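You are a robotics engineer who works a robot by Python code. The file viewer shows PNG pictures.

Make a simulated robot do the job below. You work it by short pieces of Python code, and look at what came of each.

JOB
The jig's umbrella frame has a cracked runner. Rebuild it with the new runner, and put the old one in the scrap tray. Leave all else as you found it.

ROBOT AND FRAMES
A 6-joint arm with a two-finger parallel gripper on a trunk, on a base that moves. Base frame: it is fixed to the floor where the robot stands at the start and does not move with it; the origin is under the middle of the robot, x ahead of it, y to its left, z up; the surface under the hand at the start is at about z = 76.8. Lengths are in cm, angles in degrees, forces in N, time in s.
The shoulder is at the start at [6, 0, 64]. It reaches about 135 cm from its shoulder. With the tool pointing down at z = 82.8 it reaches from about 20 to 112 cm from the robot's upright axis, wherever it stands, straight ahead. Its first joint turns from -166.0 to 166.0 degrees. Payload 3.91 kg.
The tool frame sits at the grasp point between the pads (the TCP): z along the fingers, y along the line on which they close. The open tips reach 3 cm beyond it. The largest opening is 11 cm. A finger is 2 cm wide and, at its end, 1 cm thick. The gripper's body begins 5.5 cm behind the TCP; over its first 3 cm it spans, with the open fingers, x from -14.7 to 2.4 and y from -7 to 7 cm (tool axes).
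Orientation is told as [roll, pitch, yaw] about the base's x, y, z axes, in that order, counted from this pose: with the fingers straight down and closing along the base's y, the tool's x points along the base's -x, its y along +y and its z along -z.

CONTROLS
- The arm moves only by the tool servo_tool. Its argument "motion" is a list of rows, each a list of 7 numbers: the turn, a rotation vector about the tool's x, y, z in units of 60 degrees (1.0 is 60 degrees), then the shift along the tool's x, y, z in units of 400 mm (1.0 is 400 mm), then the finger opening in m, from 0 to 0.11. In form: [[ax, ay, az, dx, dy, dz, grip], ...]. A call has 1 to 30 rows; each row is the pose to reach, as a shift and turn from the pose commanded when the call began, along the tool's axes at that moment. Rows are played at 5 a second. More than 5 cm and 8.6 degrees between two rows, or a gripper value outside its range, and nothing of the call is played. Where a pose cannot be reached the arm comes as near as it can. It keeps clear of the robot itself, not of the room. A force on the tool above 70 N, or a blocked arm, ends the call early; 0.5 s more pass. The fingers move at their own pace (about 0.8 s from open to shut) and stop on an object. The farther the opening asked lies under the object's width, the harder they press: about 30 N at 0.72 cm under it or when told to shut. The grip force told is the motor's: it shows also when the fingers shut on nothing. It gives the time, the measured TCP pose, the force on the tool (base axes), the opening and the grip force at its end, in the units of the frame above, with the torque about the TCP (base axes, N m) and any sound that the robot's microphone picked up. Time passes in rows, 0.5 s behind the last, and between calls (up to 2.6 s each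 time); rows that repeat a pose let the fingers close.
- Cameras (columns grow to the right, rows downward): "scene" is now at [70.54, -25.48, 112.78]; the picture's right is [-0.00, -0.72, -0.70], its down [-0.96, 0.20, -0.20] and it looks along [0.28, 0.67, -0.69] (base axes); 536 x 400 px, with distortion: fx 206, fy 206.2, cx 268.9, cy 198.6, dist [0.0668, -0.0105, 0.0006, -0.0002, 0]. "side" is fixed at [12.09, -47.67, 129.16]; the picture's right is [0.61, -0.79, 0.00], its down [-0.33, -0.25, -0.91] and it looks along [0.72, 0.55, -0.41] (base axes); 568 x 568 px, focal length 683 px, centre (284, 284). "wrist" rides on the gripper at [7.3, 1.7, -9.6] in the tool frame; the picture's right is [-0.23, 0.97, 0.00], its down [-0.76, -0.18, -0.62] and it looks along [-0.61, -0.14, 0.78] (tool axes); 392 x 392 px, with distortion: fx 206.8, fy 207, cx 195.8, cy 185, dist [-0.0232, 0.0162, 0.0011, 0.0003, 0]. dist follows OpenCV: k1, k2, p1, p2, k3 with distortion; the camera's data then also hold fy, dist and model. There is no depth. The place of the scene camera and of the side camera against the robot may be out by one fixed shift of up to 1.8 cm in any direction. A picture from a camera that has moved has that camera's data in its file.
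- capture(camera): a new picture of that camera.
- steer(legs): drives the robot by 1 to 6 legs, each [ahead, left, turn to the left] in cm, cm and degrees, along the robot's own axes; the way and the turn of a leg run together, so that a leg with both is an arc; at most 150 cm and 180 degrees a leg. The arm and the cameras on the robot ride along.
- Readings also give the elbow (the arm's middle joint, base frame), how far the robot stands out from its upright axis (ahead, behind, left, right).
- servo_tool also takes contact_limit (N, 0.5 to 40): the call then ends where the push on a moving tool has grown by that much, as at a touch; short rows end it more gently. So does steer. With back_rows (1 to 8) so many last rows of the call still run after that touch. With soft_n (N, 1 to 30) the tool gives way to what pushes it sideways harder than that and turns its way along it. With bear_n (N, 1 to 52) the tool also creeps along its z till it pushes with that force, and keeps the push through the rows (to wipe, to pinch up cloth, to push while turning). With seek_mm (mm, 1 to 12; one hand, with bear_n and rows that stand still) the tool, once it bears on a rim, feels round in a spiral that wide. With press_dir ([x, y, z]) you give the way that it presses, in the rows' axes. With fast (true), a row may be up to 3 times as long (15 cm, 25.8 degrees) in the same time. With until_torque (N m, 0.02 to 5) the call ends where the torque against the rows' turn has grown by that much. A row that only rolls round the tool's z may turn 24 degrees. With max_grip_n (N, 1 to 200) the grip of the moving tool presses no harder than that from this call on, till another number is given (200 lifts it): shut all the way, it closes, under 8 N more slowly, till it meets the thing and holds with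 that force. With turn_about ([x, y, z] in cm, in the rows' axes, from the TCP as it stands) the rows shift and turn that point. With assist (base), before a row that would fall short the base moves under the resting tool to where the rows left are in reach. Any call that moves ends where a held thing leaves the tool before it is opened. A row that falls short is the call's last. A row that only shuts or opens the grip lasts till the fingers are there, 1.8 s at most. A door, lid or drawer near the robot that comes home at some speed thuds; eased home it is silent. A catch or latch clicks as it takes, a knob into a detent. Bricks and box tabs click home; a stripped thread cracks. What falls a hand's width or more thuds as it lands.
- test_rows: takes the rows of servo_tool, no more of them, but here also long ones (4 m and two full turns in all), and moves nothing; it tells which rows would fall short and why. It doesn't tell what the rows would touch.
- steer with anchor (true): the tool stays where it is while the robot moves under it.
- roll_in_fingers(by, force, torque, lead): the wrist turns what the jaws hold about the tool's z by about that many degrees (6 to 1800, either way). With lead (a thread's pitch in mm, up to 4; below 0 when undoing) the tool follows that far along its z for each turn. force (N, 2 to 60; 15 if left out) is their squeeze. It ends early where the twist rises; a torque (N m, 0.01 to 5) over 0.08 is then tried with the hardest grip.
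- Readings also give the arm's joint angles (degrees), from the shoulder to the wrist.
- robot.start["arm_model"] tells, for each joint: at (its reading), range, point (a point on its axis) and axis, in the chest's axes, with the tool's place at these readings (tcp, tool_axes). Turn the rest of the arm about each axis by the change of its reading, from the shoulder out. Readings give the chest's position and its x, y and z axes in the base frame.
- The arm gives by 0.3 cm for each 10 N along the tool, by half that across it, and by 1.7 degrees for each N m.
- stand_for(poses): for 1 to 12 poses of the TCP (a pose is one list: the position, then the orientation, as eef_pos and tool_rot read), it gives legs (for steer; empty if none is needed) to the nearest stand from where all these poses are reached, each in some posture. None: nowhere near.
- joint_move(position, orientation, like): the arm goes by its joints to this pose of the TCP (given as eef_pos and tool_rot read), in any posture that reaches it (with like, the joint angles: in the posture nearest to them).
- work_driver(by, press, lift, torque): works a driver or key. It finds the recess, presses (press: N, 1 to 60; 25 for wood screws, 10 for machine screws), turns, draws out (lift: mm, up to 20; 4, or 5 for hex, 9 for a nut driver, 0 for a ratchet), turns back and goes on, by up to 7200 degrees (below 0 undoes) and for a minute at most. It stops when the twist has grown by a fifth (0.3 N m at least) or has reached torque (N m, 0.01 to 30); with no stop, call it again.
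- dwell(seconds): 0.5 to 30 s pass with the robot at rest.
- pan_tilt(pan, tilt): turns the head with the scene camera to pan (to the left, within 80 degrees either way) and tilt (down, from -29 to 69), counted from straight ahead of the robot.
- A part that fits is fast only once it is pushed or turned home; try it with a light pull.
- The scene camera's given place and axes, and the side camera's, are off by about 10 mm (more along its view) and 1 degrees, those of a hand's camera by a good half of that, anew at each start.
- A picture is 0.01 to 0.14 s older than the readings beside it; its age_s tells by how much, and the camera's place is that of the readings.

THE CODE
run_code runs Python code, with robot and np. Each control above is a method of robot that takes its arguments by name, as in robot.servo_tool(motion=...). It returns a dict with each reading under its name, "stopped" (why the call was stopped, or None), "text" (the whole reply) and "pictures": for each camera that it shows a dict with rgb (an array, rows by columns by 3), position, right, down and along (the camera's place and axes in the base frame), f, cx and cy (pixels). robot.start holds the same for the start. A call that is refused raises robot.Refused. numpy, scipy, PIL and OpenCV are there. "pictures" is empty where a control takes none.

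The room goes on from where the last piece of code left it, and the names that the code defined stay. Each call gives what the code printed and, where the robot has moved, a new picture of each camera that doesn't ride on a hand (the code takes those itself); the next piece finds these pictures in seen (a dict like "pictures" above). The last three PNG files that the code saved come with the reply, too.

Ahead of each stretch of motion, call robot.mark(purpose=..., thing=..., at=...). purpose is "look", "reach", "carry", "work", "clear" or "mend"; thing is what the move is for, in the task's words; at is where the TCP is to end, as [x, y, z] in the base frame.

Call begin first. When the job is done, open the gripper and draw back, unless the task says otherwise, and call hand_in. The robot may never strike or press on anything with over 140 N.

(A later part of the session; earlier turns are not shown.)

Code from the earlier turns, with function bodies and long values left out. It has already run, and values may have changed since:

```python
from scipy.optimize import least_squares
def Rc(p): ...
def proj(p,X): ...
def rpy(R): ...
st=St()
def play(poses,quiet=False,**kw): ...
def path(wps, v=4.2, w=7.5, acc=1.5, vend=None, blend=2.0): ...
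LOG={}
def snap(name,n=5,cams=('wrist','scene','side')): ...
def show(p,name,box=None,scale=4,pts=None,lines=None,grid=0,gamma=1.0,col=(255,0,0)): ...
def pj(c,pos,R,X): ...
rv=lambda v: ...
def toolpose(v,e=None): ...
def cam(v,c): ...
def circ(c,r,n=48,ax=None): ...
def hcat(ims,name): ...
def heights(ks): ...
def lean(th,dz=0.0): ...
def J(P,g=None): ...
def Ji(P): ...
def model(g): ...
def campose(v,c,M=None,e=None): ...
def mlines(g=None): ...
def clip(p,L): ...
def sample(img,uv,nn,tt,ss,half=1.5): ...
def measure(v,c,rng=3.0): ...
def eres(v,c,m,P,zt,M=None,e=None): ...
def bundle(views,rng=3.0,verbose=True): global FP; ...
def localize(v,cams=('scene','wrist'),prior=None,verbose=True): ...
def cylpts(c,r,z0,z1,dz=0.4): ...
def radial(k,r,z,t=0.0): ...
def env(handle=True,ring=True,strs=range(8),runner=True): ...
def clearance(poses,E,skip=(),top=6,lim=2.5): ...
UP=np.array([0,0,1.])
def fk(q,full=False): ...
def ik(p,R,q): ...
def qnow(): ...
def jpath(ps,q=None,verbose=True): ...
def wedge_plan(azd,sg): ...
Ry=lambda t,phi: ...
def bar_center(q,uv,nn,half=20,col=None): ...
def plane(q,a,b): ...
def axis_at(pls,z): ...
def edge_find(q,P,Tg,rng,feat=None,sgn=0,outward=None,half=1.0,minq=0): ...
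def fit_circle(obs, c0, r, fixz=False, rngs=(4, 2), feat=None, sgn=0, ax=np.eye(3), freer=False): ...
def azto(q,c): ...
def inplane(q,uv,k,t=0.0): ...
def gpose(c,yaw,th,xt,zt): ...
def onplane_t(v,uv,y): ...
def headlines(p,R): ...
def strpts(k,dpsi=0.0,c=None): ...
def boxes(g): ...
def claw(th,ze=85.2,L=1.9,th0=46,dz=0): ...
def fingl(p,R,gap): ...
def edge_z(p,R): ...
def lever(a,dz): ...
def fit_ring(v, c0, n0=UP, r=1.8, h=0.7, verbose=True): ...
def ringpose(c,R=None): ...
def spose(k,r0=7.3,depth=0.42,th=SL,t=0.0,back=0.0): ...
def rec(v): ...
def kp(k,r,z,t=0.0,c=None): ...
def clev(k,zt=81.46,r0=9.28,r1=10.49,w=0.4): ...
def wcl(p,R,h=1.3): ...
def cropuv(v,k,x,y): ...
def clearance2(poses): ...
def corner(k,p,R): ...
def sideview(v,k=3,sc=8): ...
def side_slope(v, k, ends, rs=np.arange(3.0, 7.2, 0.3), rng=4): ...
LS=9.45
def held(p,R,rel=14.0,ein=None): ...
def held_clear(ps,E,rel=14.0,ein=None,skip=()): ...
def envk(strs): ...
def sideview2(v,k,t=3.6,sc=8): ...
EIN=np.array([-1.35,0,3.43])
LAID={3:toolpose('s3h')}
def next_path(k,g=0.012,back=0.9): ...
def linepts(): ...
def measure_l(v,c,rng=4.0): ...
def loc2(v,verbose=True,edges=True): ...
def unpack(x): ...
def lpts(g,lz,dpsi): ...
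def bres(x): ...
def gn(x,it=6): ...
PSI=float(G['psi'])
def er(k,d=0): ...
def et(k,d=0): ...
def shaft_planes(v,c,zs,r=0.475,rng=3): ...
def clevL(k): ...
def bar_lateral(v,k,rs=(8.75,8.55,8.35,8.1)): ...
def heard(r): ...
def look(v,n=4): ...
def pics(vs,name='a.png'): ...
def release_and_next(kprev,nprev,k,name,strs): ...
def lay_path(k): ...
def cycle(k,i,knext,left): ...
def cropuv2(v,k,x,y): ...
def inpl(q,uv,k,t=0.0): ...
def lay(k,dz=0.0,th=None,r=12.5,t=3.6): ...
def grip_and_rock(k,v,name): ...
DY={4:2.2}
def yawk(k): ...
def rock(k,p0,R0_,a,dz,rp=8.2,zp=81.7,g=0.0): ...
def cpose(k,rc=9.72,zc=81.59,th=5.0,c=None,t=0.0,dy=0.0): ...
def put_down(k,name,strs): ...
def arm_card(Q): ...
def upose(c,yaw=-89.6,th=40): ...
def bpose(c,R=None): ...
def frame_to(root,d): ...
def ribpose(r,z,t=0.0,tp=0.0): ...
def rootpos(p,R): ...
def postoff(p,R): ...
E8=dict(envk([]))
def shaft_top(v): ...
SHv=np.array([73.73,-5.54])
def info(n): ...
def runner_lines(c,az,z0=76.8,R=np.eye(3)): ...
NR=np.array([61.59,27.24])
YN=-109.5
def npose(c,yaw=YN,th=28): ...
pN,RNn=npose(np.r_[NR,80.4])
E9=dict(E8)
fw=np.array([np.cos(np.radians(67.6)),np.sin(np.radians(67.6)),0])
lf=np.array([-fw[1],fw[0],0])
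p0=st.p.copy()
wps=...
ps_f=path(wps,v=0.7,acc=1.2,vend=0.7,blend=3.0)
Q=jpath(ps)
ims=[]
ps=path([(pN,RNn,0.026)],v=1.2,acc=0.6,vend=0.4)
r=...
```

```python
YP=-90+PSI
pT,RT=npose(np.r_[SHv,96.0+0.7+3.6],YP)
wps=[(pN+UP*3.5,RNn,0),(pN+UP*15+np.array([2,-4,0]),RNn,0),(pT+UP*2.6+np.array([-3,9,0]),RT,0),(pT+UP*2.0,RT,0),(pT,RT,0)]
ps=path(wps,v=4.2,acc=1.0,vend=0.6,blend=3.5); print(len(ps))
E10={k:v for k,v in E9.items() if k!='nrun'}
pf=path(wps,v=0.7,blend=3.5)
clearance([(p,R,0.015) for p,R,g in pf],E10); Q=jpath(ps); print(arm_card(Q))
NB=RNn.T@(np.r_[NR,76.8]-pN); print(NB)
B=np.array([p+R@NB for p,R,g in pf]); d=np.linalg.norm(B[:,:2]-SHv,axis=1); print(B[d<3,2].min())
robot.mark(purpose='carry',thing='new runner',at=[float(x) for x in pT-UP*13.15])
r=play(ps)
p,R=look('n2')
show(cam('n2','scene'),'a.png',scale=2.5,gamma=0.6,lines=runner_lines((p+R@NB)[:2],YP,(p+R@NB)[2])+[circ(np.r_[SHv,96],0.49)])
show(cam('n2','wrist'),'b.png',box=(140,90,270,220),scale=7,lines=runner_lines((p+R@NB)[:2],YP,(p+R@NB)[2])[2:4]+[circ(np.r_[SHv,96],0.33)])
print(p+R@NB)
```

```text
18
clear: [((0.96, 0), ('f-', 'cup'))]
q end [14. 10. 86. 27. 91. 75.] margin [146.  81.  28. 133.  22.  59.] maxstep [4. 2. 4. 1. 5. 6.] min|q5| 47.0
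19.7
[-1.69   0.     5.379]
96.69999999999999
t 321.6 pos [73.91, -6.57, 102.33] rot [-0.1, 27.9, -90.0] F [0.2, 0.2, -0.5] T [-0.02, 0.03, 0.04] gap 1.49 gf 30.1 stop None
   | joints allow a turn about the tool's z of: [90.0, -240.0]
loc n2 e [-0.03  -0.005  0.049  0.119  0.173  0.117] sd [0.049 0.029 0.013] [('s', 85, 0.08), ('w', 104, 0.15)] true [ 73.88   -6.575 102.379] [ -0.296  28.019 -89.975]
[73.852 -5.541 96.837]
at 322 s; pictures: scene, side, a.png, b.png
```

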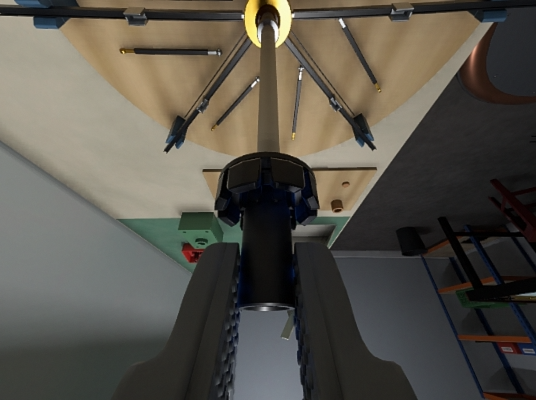

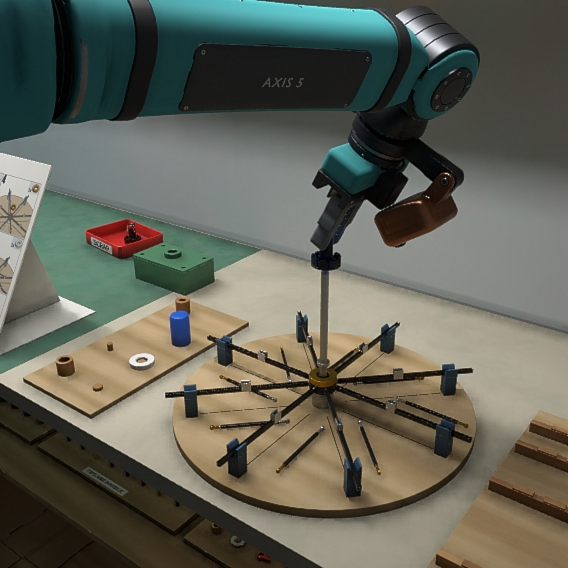

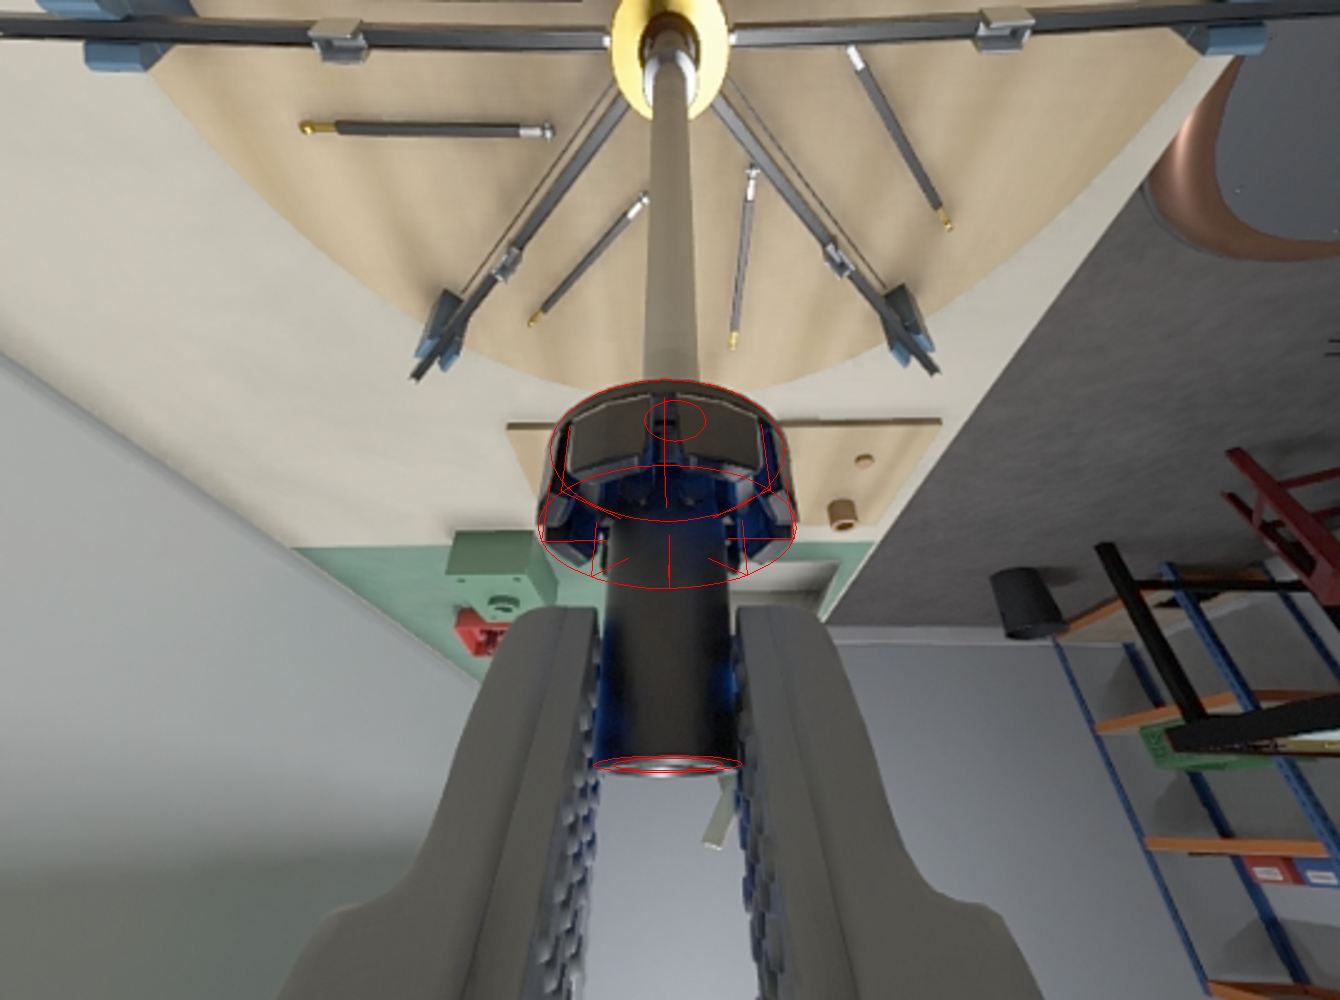

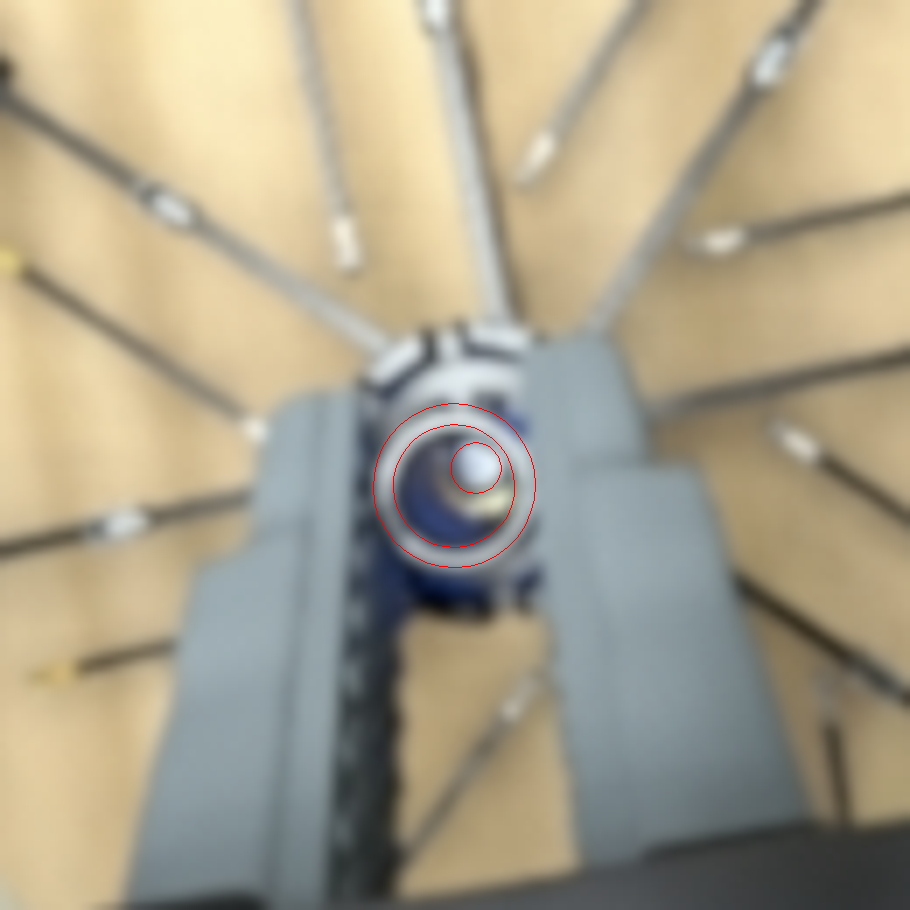

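```python
print(pT, st.p)
c=np.array([-0.07,0.0,0])
ps=path([(pT+c-UP*0.5,RT,0),(pT+c-UP*2.0,RT,0)],v=0.45,acc=0.4,vend=5)
ps2=[(pT+c*0.6-UP*z,RT,0) for z in list(np.arange(2.5,12.3,1.0))+[12.2,12.6,12.8]]
r=play(ps+ps2,contact_limit=4)
p,R=look('n3'); print(p+R@NB); print(heard(r)); heights(['c0','n3'])
show(cam('n3','scene'),'a.png',scale=2.5,gamma=0.6,lines=runner_lines((p+R@NB)[:2],YP,(p+R@NB)[2])+[circ(np.r_[SHv,83.55],0.8)])
```

```text
[ 73.737  -6.573 102.242] [ 73.737  -6.573 102.242]
t 327.8 pos [73.56, -6.56, 89.41] rot [-0.1, 28.1, -90.0] F [0.4, 0.9, 0.0] T [0.02, 0.01, 0.01] gap 1.49 gf 29.5 stop None
   | joints allow a turn about the tool's z of: [100.0, -240.0]
loc n3 e [ 0.084  0.02   0.082 -0.013  0.037  0.045] sd [0.01  0.005 0.01 ] [('s', 63, 0.11), ('w', 34, 0.14), ('s', 69, 0.05)] true [73.644 -6.54  89.492] [ -0.142  28.087 -89.975]
[73.63  -5.499 83.951]
[]
c0       handle  0.41 -12.03 | sleeve -3.67  2.88 | wring  6.20 -9.95 | brass  0.24 -0.16 | ribroot -0.01 -0.22
n3       handle -0.51 -18.32 | sleeve  0.12 -5.05 | wring -0.86 -6.22 | brass -0.17  0.27 | ribroot -0.35  0.20
at 328 s; pictures: scene, side, a.png
```

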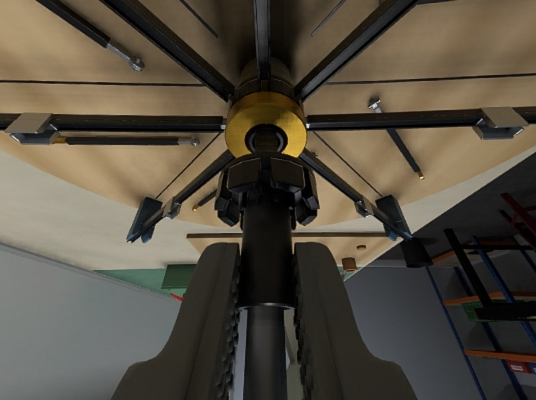

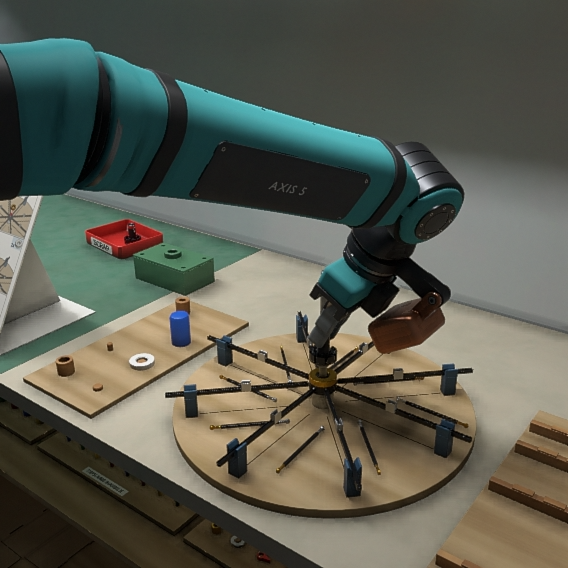

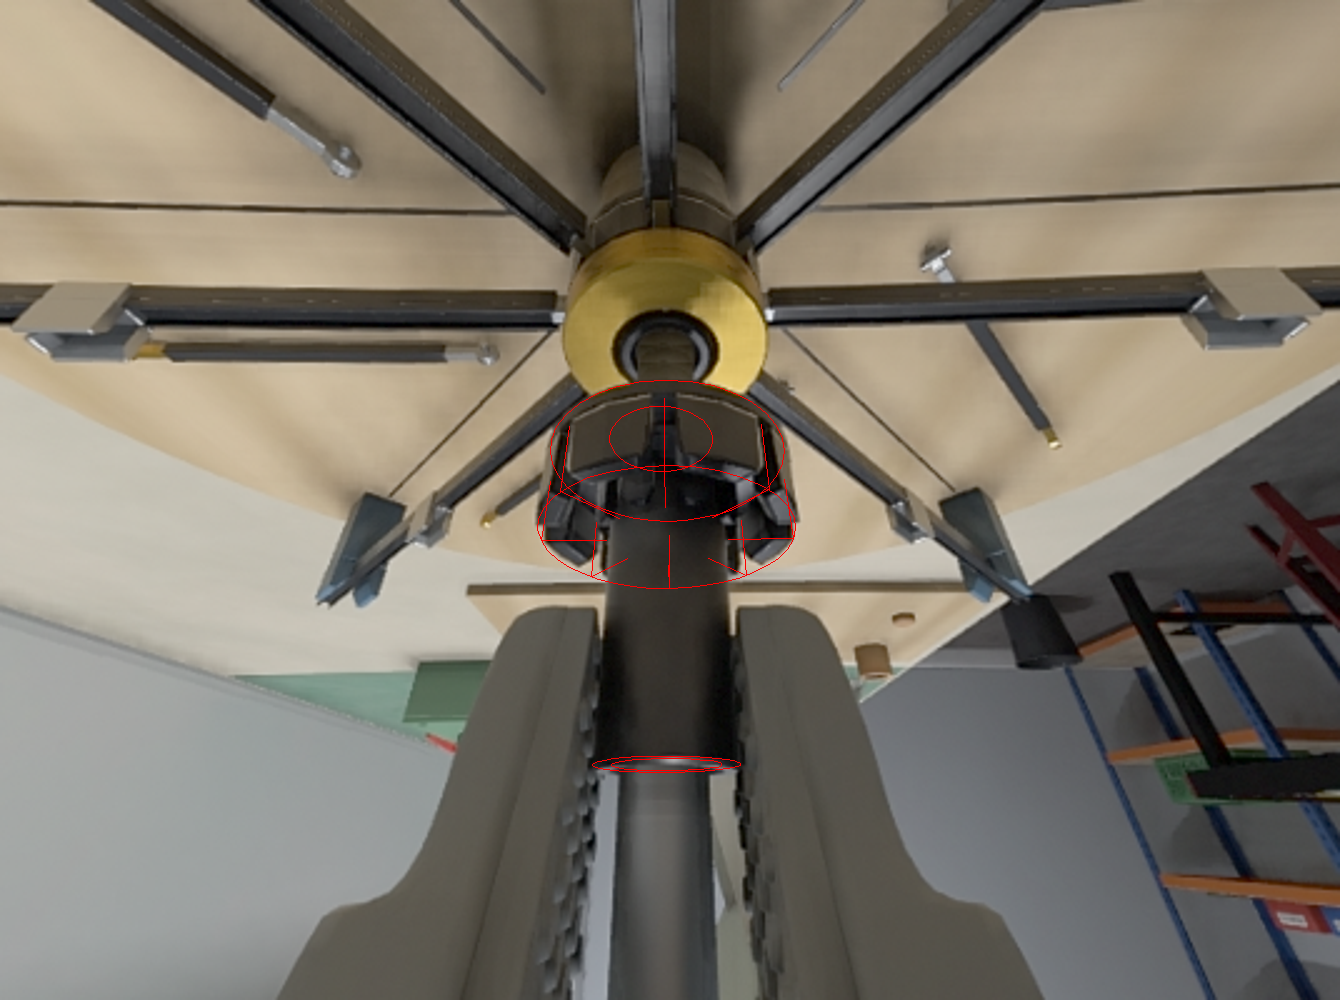

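```python
p0=st.p.copy(); Rz=rv([0,0,0.2])@RT
ps=[(p0+np.array([0.11*min(1,(i+1)/3),0,-z]),Rz,0) for i,z in enumerate([0.15,0.28,0.36,0.43,0.5])]
r=play(ps,contact_limit=2.5)
p,R=look('n4'); print(p+R@NB); print(heard(r)); heights(['hhover','u0','n4'])
pics(['n3','n4'])
```

```text
t 329.6 pos [73.69, -6.56, 89.05] rot [-0.2, 28.0, -90.0] F [0.1, -0.8, 1.4] T [-0.01, 0.02, 0.01] gap 1.49 gf 30.0 stop stopped in row 5: the force on the tool changed by as much as was asked; the commanded pose now lies on the row's line, as far along as the tool got
   | joints allow a turn about the tool's z of: [100.0, -240.0]
   | stopped in row 5: the force on the tool changed by as much as was asked; the commanded pose now lies on the row's line, as far along as the tool got
loc n4 e [ 0.048  0.053  0.053  0.051 -0.034  0.   ] sd [0.01  0.005 0.01 ] [('s', 53, 0.1), ('w', 33, 0.13), ('s', 69, 0.06), ('w', 2, 1.01)] true [73.738 -6.507 89.103] [ -0.162  28.051 -89.982]
[73.723 -5.47  83.562]
[]
hhover   handle  0.00  0.00 | sleeve  0.00  0.00 | wring  0.00  0.00 | brass  0.00  0.00 | ribroot  0.00  0.00
u0       handle -0.81 -20.28 | sleeve -2.44  2.45 | wring -0.12 -3.55 | brass  0.00 -0.26 | ribroot -0.17 -0.21
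n4       handle -0.85 -20.21 | sleeve -2.27 -3.91 | wring -0.86 -4.69 | brass -0.15  0.22 | ribroot -0.31  0.14
at 330 s; pictures: scene, side, a.png
```

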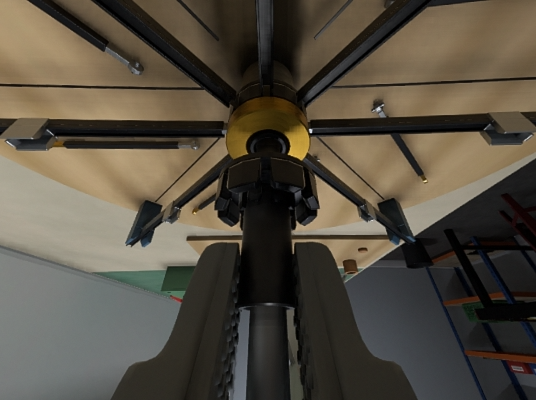

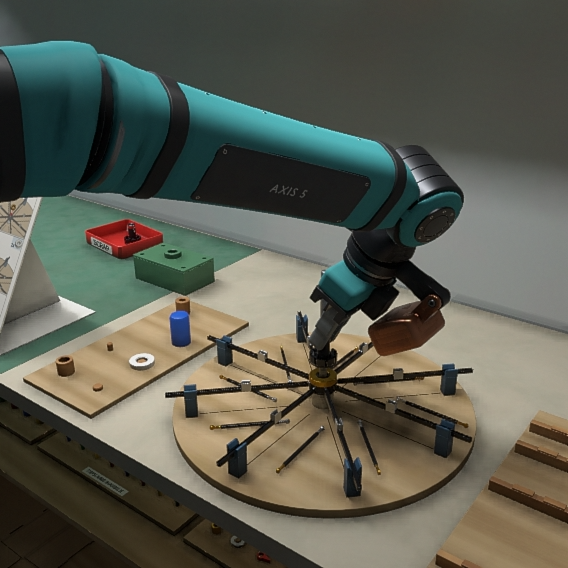

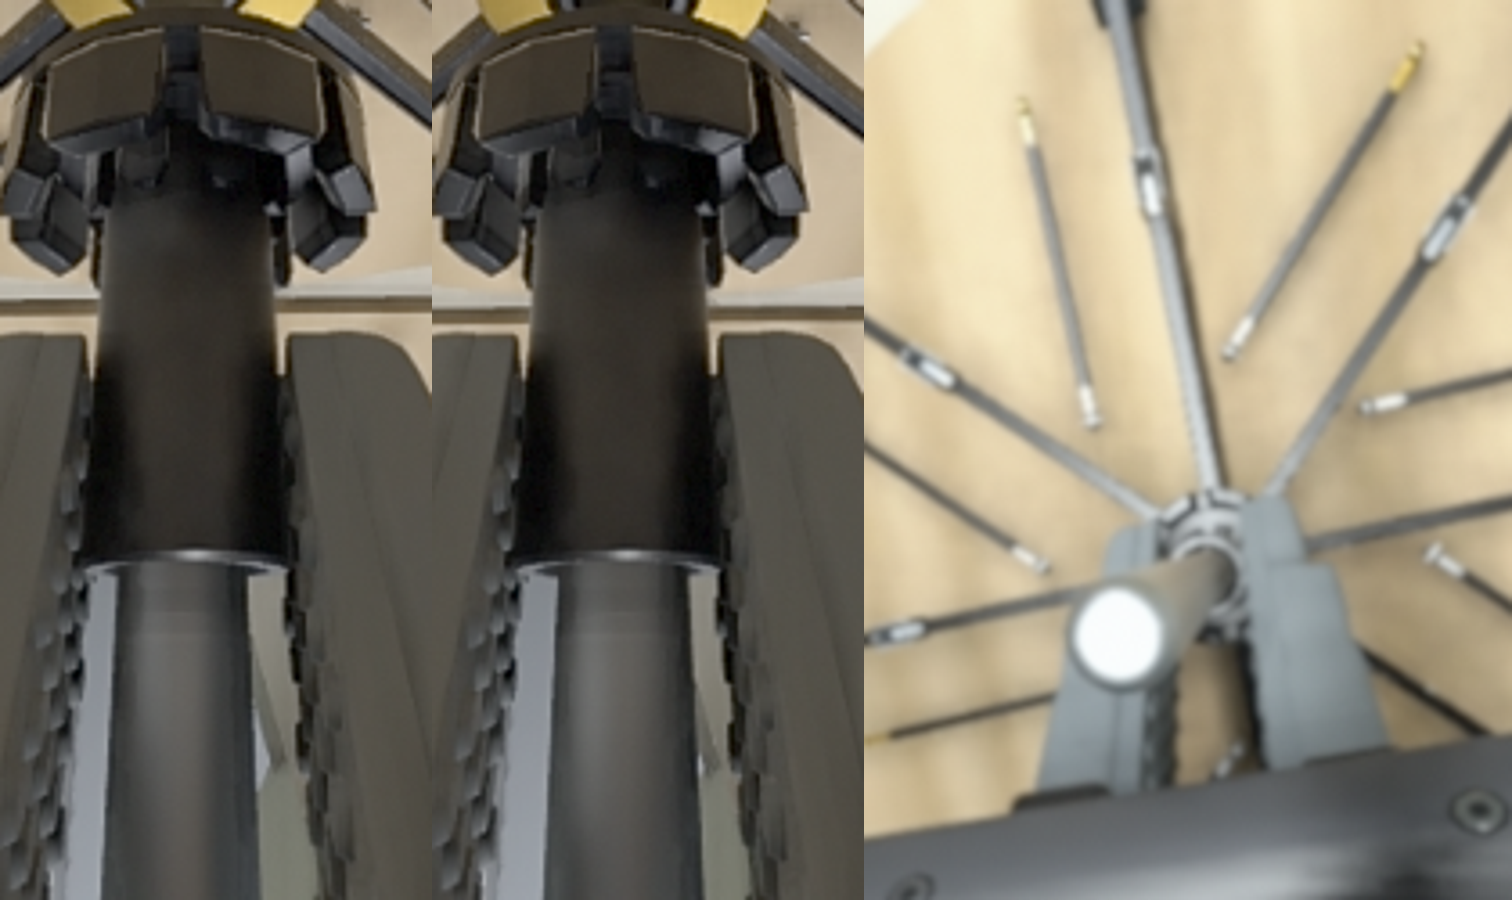

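```python
def sframe(E,az,sl=0.0):
    # E outer eye centre, az outward azimuth, sl slope (inner end up). columns: u (to inner eye), v (lateral = et), w (up)
    a=np.radians(az); s=np.radians(sl); e=np.array([np.cos(a),np.sin(a),0]); v=np.array([-e[1],e[0],0])
    return np.c_[-e*np.cos(s)+UP*np.sin(s),v,e*np.sin(s)+UP*np.cos(s)]
def slines(E,F):
    a=np.radians(np.arange(0,361,20)); L=[]
    L.append(np.array([[1.08,.19,.19],[8.37,.19,.19],[8.37,-.19,.19],[1.08,-.19,.19],[1.08,.19,.19],[1.08,.19,-.19],[1.08,-.19,-.19],[1.08,-.19,.19]]))
    for s in(.11,-.11): L.append(np.c_[.25*np.cos(a),0*a+s,.25*np.sin(a)])
    L.append(np.c_[LS+.3*np.cos(a),0*a,.3*np.sin(a)]); L.append(np.array([[LS,-.37,0],[LS,.37,0]]))
    return [E+l@F.T for l in L]
ims=[]
for k in (5,0,6):
    v='s%di'%k; p,R=toolpose(v); print(v,p,rpy(R),LOG[v]['gap'], LAID[k][0], rpy(LAID[k][1]) if isinstance(LAID[k],tuple) else None)
    pl,Rl=LAID[k][:2]; E=pl+Rl@EIN; E[2]=77.47; F=sframe(E,45*k+PSI); print(E)
    ims.append(show(cam(v,'scene'),None,box=(215,170,315,330),scale=6,gamma=0.6,lines=slines(E,F),grid=20))
hcat(ims,'a.png')
ims=[]
for k in (5,0,6):
    v='s%di'%k; pl,Rl=LAID[k][:2]; E=pl+Rl@EIN; E[2]=77.47; F=sframe(E,45*k+PSI)
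    ims.append(show(cam(v,'wrist'),None,box=(130,0,260,210),scale=4.6,lines=slines(E,F),grid=20))
hcat(ims,'b.png')
```

```text
s5i [ 67.51 -16.93  80.36] [   0.   -14.5 -134.6] 1.05 [ 67.508 -17.071  80.509] [  -0.051  -13.948 -134.67 ]
[ 66.004 -18.589  77.47 ]
s0i [86.13 -1.86 80.53] [ -0.2 -10.6   0.4] 1.09 [86.223 -1.742 80.648] [ -0.156 -10.617   0.424]
[88.182 -1.737 77.47 ]
s6i [ 80.02 -20.58  80.42] [ -0.2 -13.1 -89.8] 1.09 [ 80.042 -20.575  80.509] [ -0.111 -13.089 -89.757]
[ 80.044 -22.666  77.47 ]
at 330 s; pictures: a.png, b.png
```

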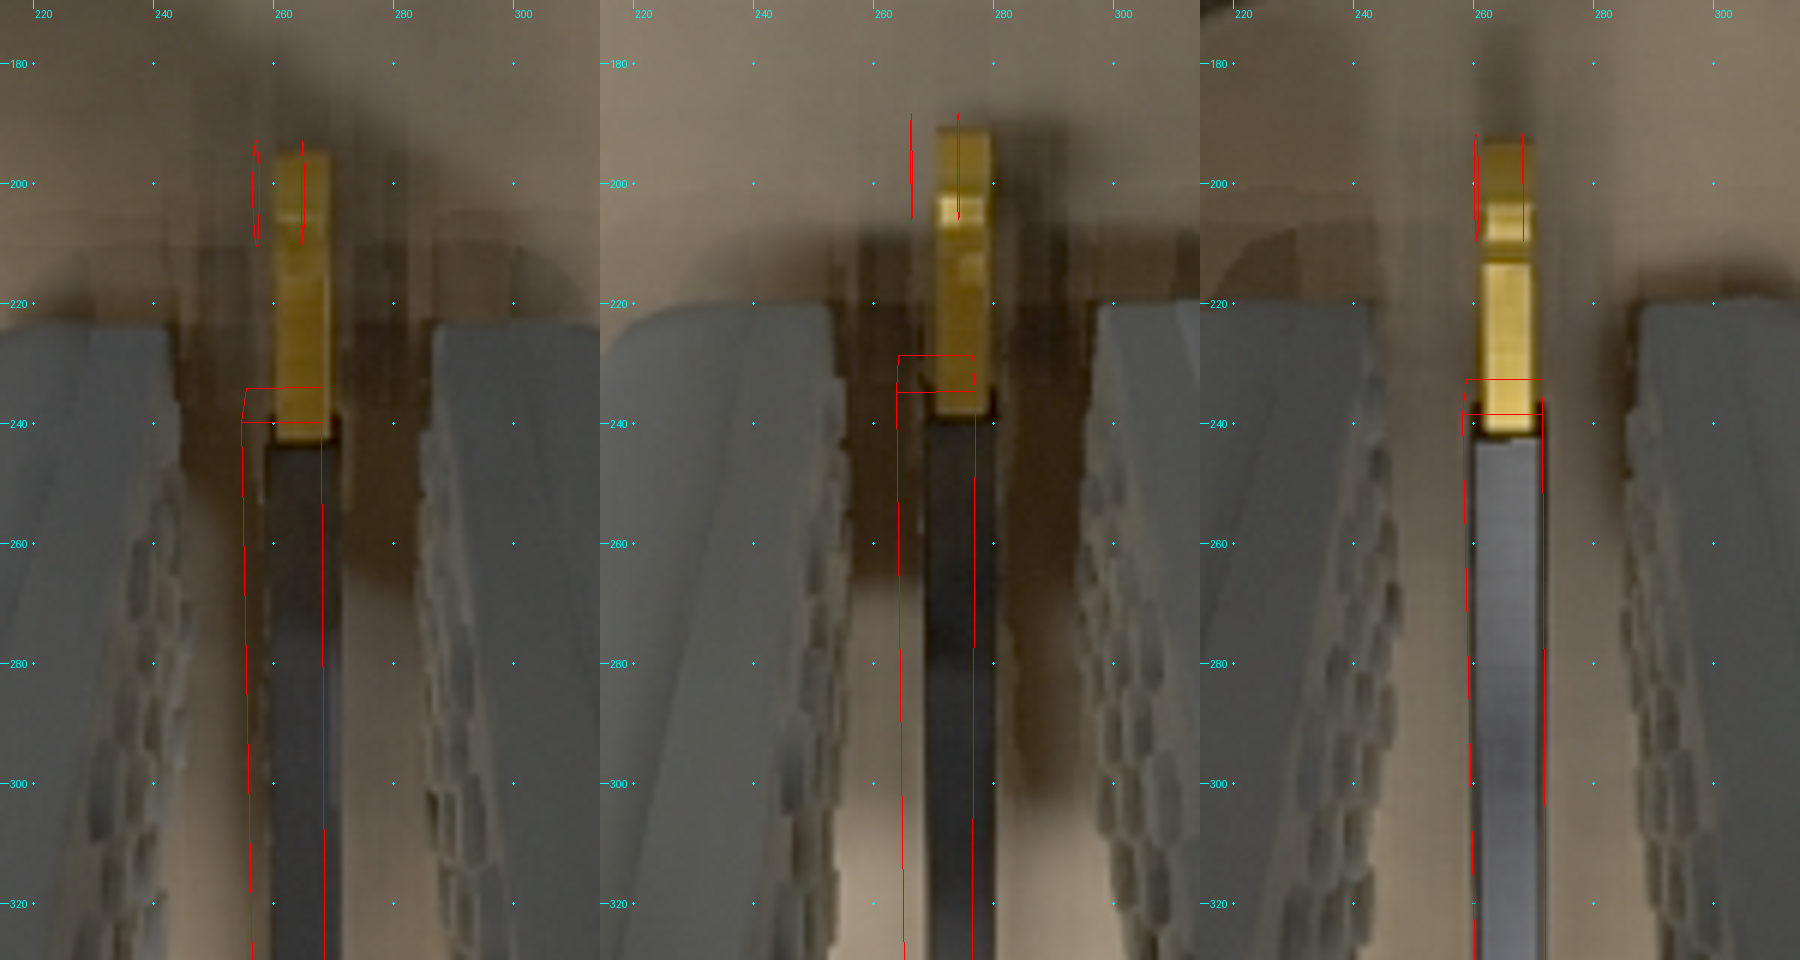

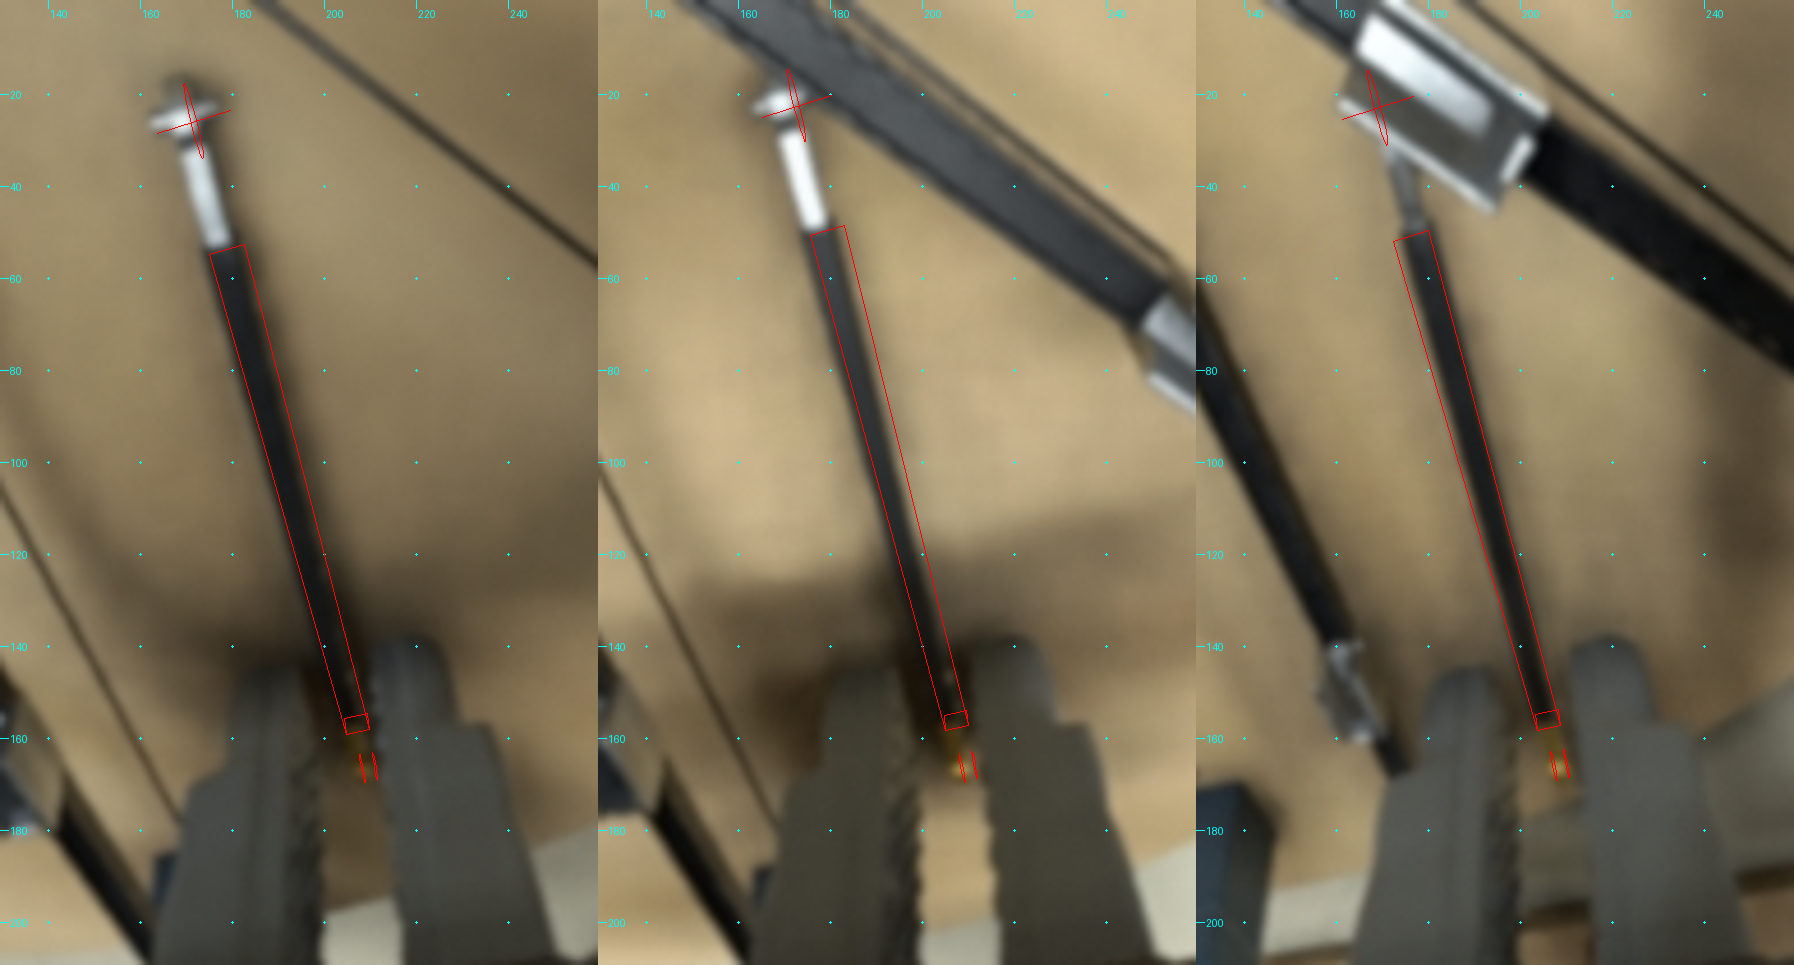

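```python
SG=dict(hw=0.17,hh=0.17,u0=1.15,u1=8.37,re=0.24,te=0.115)
lum=lambda S:np.log(S.mean(2)+8)
brown=lambda S:(S[...,0]-S[...,2])/(S[...,0]+S[...,2]+25)
def sfeat(q,E,F,g,us,ends):
    # model points (local), tangents, outward, feature, sign
    c=F.T@(q['position']-E); out=[]
    cor=np.array([[1,1],[1,-1],[-1,1],[-1,-1]])*[g['hw'],g['hh']]
    d=-c[1:]/np.linalg.norm(c[1:]); n=np.array([-d[1],d[0]]); an=((cor-c[1:])@n)/((cor-c[1:])@d)
    for j,s in((an.argmax(),1),(an.argmin(),-1)):
        for u in us: out.append((('side',u,np.sign(cor[j])),[1,0,0],np.r_[0,s*n],'b',1))
    if 'o' in ends:
        for v in(-.04,0,.04): out.append((('o',v),[0,1,0],[-1,0,0],'b',1))
    if 'i' in ends:
        for v in(-.04,0,.04): out.append((('i',v),[0,1,0],[1,0,0],'l',1))
    if 'e' in ends:
        d=-c[[0,2]]/np.linalg.norm(c[[0,2]]); n=np.array([d[1],-d[0]]); n=n*np.sign(-n[0]-n[1])
        for v in(-.04,0,.04): out.append((('e',v,n),[0,1,0],[n[0],0,n[1]],'b',-1))
        for s in(1,-1):
            for u in(0,0.5,0.8): out.append((('es',u,s),[1,0,0],[0,s,0],'b',-1))
    return out
def sloc(key,g):
    if key[0]=='side': return [key[1],key[2][0]*g['hw'],key[2][1]*g['hh']]
    if key[0]=='o': return [g['u0'],key[1],g['hh']]
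    if key[0]=='i': return [g['u1'],key[1],g['hh']]
    if key[0]=='e': return [key[2][0]*g['re'],key[1],key[2][1]*g['re']]
    if key[0]=='es': return [key[1],key[2]*g['te'],0.12]
def smeas(q,E,F,g,us,ends,rng):
    fs=sfeat(q,E,F,g,us,ends); M=[]
    for key,tg,ow,ft,sg in fs:
        P=(E+F@np.array(sloc(key,g)))[None]
        if (P[0]-q['position'])@q['along']<1: continue
        try: e,nn,ok=edge_find(q,P,(F@np.array(tg,float))[None],rng,brown if ft=='b' else lum,sg,(F@np.array(ow,float))[None])
        except Exception: continue
        if ok[0]: M.append((key,e[0],nn[0]))
    return M
def sres(q,M,E,F,g):
    if not M: return np.zeros(0)
    P=E+np.array([sloc(m[0],g) for m in M])@F.T
    return ((pj(q,q['position'],Rc(q),P)-np.array([m[1] for m in M]))*np.array([m[2] for m in M])).sum(1)
def sfit(obs,E0,az0,sl0,sd=(0.5,0.5,0.01,3,0.05),g=None,rngs=(7,4,2.5),verbose=True):
    g=g or SG; x0=np.r_[E0,az0,sl0]; x=x0.copy()
    for rng in rngs:
        F=sframe(x[:3],x[3],x[4]); Ms=[smeas(q,x[:3],F,g,us,ends,rng) for q,us,ends in obs]
        f=lambda x:np.concatenate([sres(o[0],M,x[:3],sframe(0,x[3],x[4]),g)/0.4 for o,M in zip(obs,Ms)]+[(x-x0)/np.array(sd)])
        s=least_squares(f,x,loss='soft_l1' if rng>3 else 'cauchy',f_scale=1.5); x=s.x
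    if verbose: print('sfit',x.round(3),[(len(M),round(float(np.median(np.abs(sres(o[0],M,x[:3],sframe(0,x[3],x[4]),g)))),2)) for o,M in zip(obs,Ms) if M])
    return x,Ms
SL0={}; OB={}
for k in range(8):
    v='s%di'%k
    if v not in LOG: print('no',v); continue
    loc2(v,verbose=False)
    pl,Rl=LAID[k][:2]; E=pl+Rl@EIN; E[2]=77.47
    OB[k]=[(cam(v,'scene'),np.arange(1.5,8,0.5),'oe'),(cam(v,'wrist'),np.arange(3,8.2,0.5),'i')]
    x,Ms=sfit(OB[k],E,45*k+PSI+DY.get(k,0),0.3); SL0[k]=x
    d=x[:3]-np.r_[SHv,0]; print(k,'r,t',d@er(k),d@et(k),'daz',x[3]-45*k-PSI, {t:np.round(np.mean([r for m,r in zip(M,sres(o[0],M,x[:3],sframe(0,x[3],x[4]),SG)) if m[0][0]==t]),2) for o,M in zip(OB[k],Ms) for t in set(m[0][0] for m in M)})
```

```text
sfit [88.194 -1.767 77.481  0.62   0.307] [(38, 1.19), (25, 1.02)]
0 r,t 14.487555265415981 3.681443019632715 daz 0.2580509608343799 {'o': np.float64(1.33), 'side': np.float64(1.1), 'es': np.float64(-0.92), 'e': np.float64(-0.04), 'i': np.float64(0.32)}
sfit [81.615  7.449 77.56  45.424  0.296] [(35, 1.09), (25, 0.66)]
1 r,t 14.783098072152745 3.5157249179788663 daz 0.061762590226445535 {'o': np.float64(0.39), 'side': np.float64(1.0), 'es': np.float64(-1.05), 'e': np.float64(-0.57), 'i': np.float64(-0.07)}
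sfit [70.145  9.158 77.48  90.18   0.308] [(35, 0.43), (25, 1.13)]
2 r,t 14.7204855210035 3.492196871748646 daz -0.18200783429283068 {'o': np.float64(0.87), 'side': np.float64(1.15), 'es': np.float64(-0.53), 'e': np.float64(-0.13), 'i': np.float64(0.23)}
sfit [ 60.806   2.209  77.514 135.089   0.302] [(32, 0.59), (25, 0.89)]
3 r,t 14.64075627385536 3.566248304585153 daz -0.2731499410216836 {'o': np.float64(0.58), 'side': np.float64(0.87), 'es': np.float64(-1.23), 'e': np.float64(-0.33), 'i': np.float64(0.04)}
sfit [ 59.364  -9.333  77.473 182.927   0.3  ] [(38, 0.49), (25, 0.5)]
4 r,t 14.389543079678061 3.7017574709537806 daz 2.564733402931056 {'o': np.float64(0.18), 'side': np.float64(0.58), 'es': np.float64(-1.25), 'e': np.float64(-0.01), 'i': np.float64(0.21)}
sfit [ 66.018 -18.561  77.484 225.539   0.31 ] [(32, 0.45), (25, 0.85)]
5 r,t 14.683955499681826 3.6618515818404673 daz 0.17637160477467456 {'o': np.float64(1.13), 'side': np.float64(0.96), 'es': np.float64(-0.26), 'e': np.float64(-0.08), 'i': np.float64(0.27)}
sfit [ 80.034 -22.68   77.47  270.021   0.297] [(36, 0.24), (25, 1.27)]
6 r,t 17.179557758680478 6.195575318659684 daz -0.341180775987352 {'o': np.float64(1.72), 'side': np.float64(1.41), 'es': np.float64(-1.22), 'e': np.float64(-0.22), 'i': np.float64(-0.04)}
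sfit [ 86.686 -13.316  77.479 315.332   0.308] [(34, 0.47), (25, 1.27)]
7 r,t 14.682100048477182 3.5702139076528323 daz -0.030574472694167742 {'o': np.float64(1.15), 'side': np.float64(1.29), 'es': np.float64(-0.55), 'e': np.float64(-0.12), 'i': np.float64(0.19)}
at 330 s; pictures: none, as the robot has not moved
```

```python
US=np.arange(1.5,8.1,0.5)
OB[0]=OB[0][:2]+[(cam('n4','scene'),np.arange(1.5,7,0.5),''),(cam('n3','scene'),np.arange(1.5,7,0.5),''),(cam('n2','scene'),US,'oi')]
OB[1]=OB[1][:2]+[(cam('n2','scene'),US,'')]; OB[2]=OB[2][:2]+[(cam('n2','scene'),US,'')]; OB[3]=OB[3][:2]+[(cam('n2','scene'),US,''),(cam('n4','scene'),US,'')]
OB[7]=OB[7][:2]+[(cam('n4','scene'),np.arange(5,8.1,0.5),'i')]
gk_=['hw','hh','u0','u1','re','te']
for it in range(3):
    MM={k:[smeas(q,SL0[k][:3],sframe(0,*SL0[k][3:]),SG,us,e,2.5) for q,us,e in OB[k]] for k in range(8)}
    def f(x):
        g=dict(zip(gk_,x[:6])); out=[[(g['u0']+g['u1']-LS)/0.03]]
        for k in range(8):
            y=x[8+3*k:11+3*k]; E=np.r_[y[:2],x[6]]; F=sframe(0,y[2],x[7])
            out+=[sres(o[0],M,E,F,g)/(0.4 if o[0]['f']<206.5 else 0.8) for o,M in zip(OB[k],MM[k])]
        return np.concatenate(out+[[(x[7]-0.3)/0.3]])
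    x0=np.r_[[SG[k] for k in gk_],77.48,0.3,np.concatenate([SL0[k][[0,1,3]] for k in range(8)])]
    s=least_squares(f,x0,loss='cauchy',f_scale=1.5); x=s.x
    SG=dict(zip(gk_,x[:6]))
    for k in range(8): y=x[8+3*k:11+3*k]; SL0[k]=np.r_[y[:2],x[6],y[2],x[7]]
    print({k:round(v,3) for k,v in SG.items()},x[6:8],np.median(np.abs(s.fun)))
def slines(E,F,g=None):
    g=g or SG; a=np.radians(np.arange(0,361,20)); L=[]; w,h,u0,u1=g['hw'],g['hh'],g['u0'],g['u1']
    L.append(np.array([[u0,w,h],[u1,w,h],[u1,-w,h],[u0,-w,h],[u0,w,h],[u0,w,-h],[u0,-w,-h],[u0,-w,h]]))
    for s in(g['te'],-g['te']): L.append(np.c_[g['re']*np.cos(a),0*a+s,g['re']*np.sin(a)])
    L.append(np.c_[LS+.28*np.cos(a),0*a,.28*np.sin(a)]); L.append(np.array([[LS,-.35,0],[LS,.35,0]]))
    return [E+l@F.T for l in L]
L=sum([slines(SL0[k][:3],sframe(0,*SL0[k][3:])) for k in range(8)],[])
i1=show(cam('n4','scene'),None,box=(0,20,230,180),scale=8,gamma=0.8,lines=sum([slines(SL0[k][:3],sframe(0,*SL0[k][3:])) for k in (0,7)],[])); i1.save('a.png')
show(cam('n2','scene'),'b.png',box=(100,0,400,160),scale=6,gamma=0.8,lines=sum([slines(SL0[k][:3],sframe(0,*SL0[k][3:])) for k in (0,1,2,3)],[]))
show(cam('n4','side'),'c.png',box=(170,300,480,520),scale=6,lines=L)
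for k in range(8): d=SL0[k][:3]-np.r_[SHv,0]; print(k,round(d@er(k),2),round(d@et(k),2),round(SL0[k][3]-45*k-PSI,2))
```

```text
{'hw': np.float64(0.153), 'hh': np.float64(-0.056), 'u0': np.float64(1.181), 'u1': np.float64(8.267), 're': np.float64(0.333), 'te': np.float64(0.141)} [77.613 -0.001] 0.5882395962654514
{'hw': np.float64(0.15), 'hh': np.float64(-0.013), 'u0': np.float64(1.185), 'u1': np.float64(8.265), 're': np.float64(0.317), 'te': np.float64(0.147)} [77.569  0.037] 0.5899557576606478
{'hw': np.float64(0.15), 'hh': np.float64(-0.013), 'u0': np.float64(1.185), 'u1': np.float64(8.265), 're': np.float64(0.317), 'te': np.float64(0.149)} [77.57   0.018] 0.5823700859559294
0 14.43 3.68 -0.0
1 14.72 3.5 -0.28
2 14.67 3.48 -0.07
3 14.59 3.58 -0.29
4 14.35 3.68 2.46
5 14.63 3.62 -0.36
6 17.12 6.18 -0.6
7 14.63 3.56 -0.25
at 330 s; pictures: a.png, b.png, c.png
```

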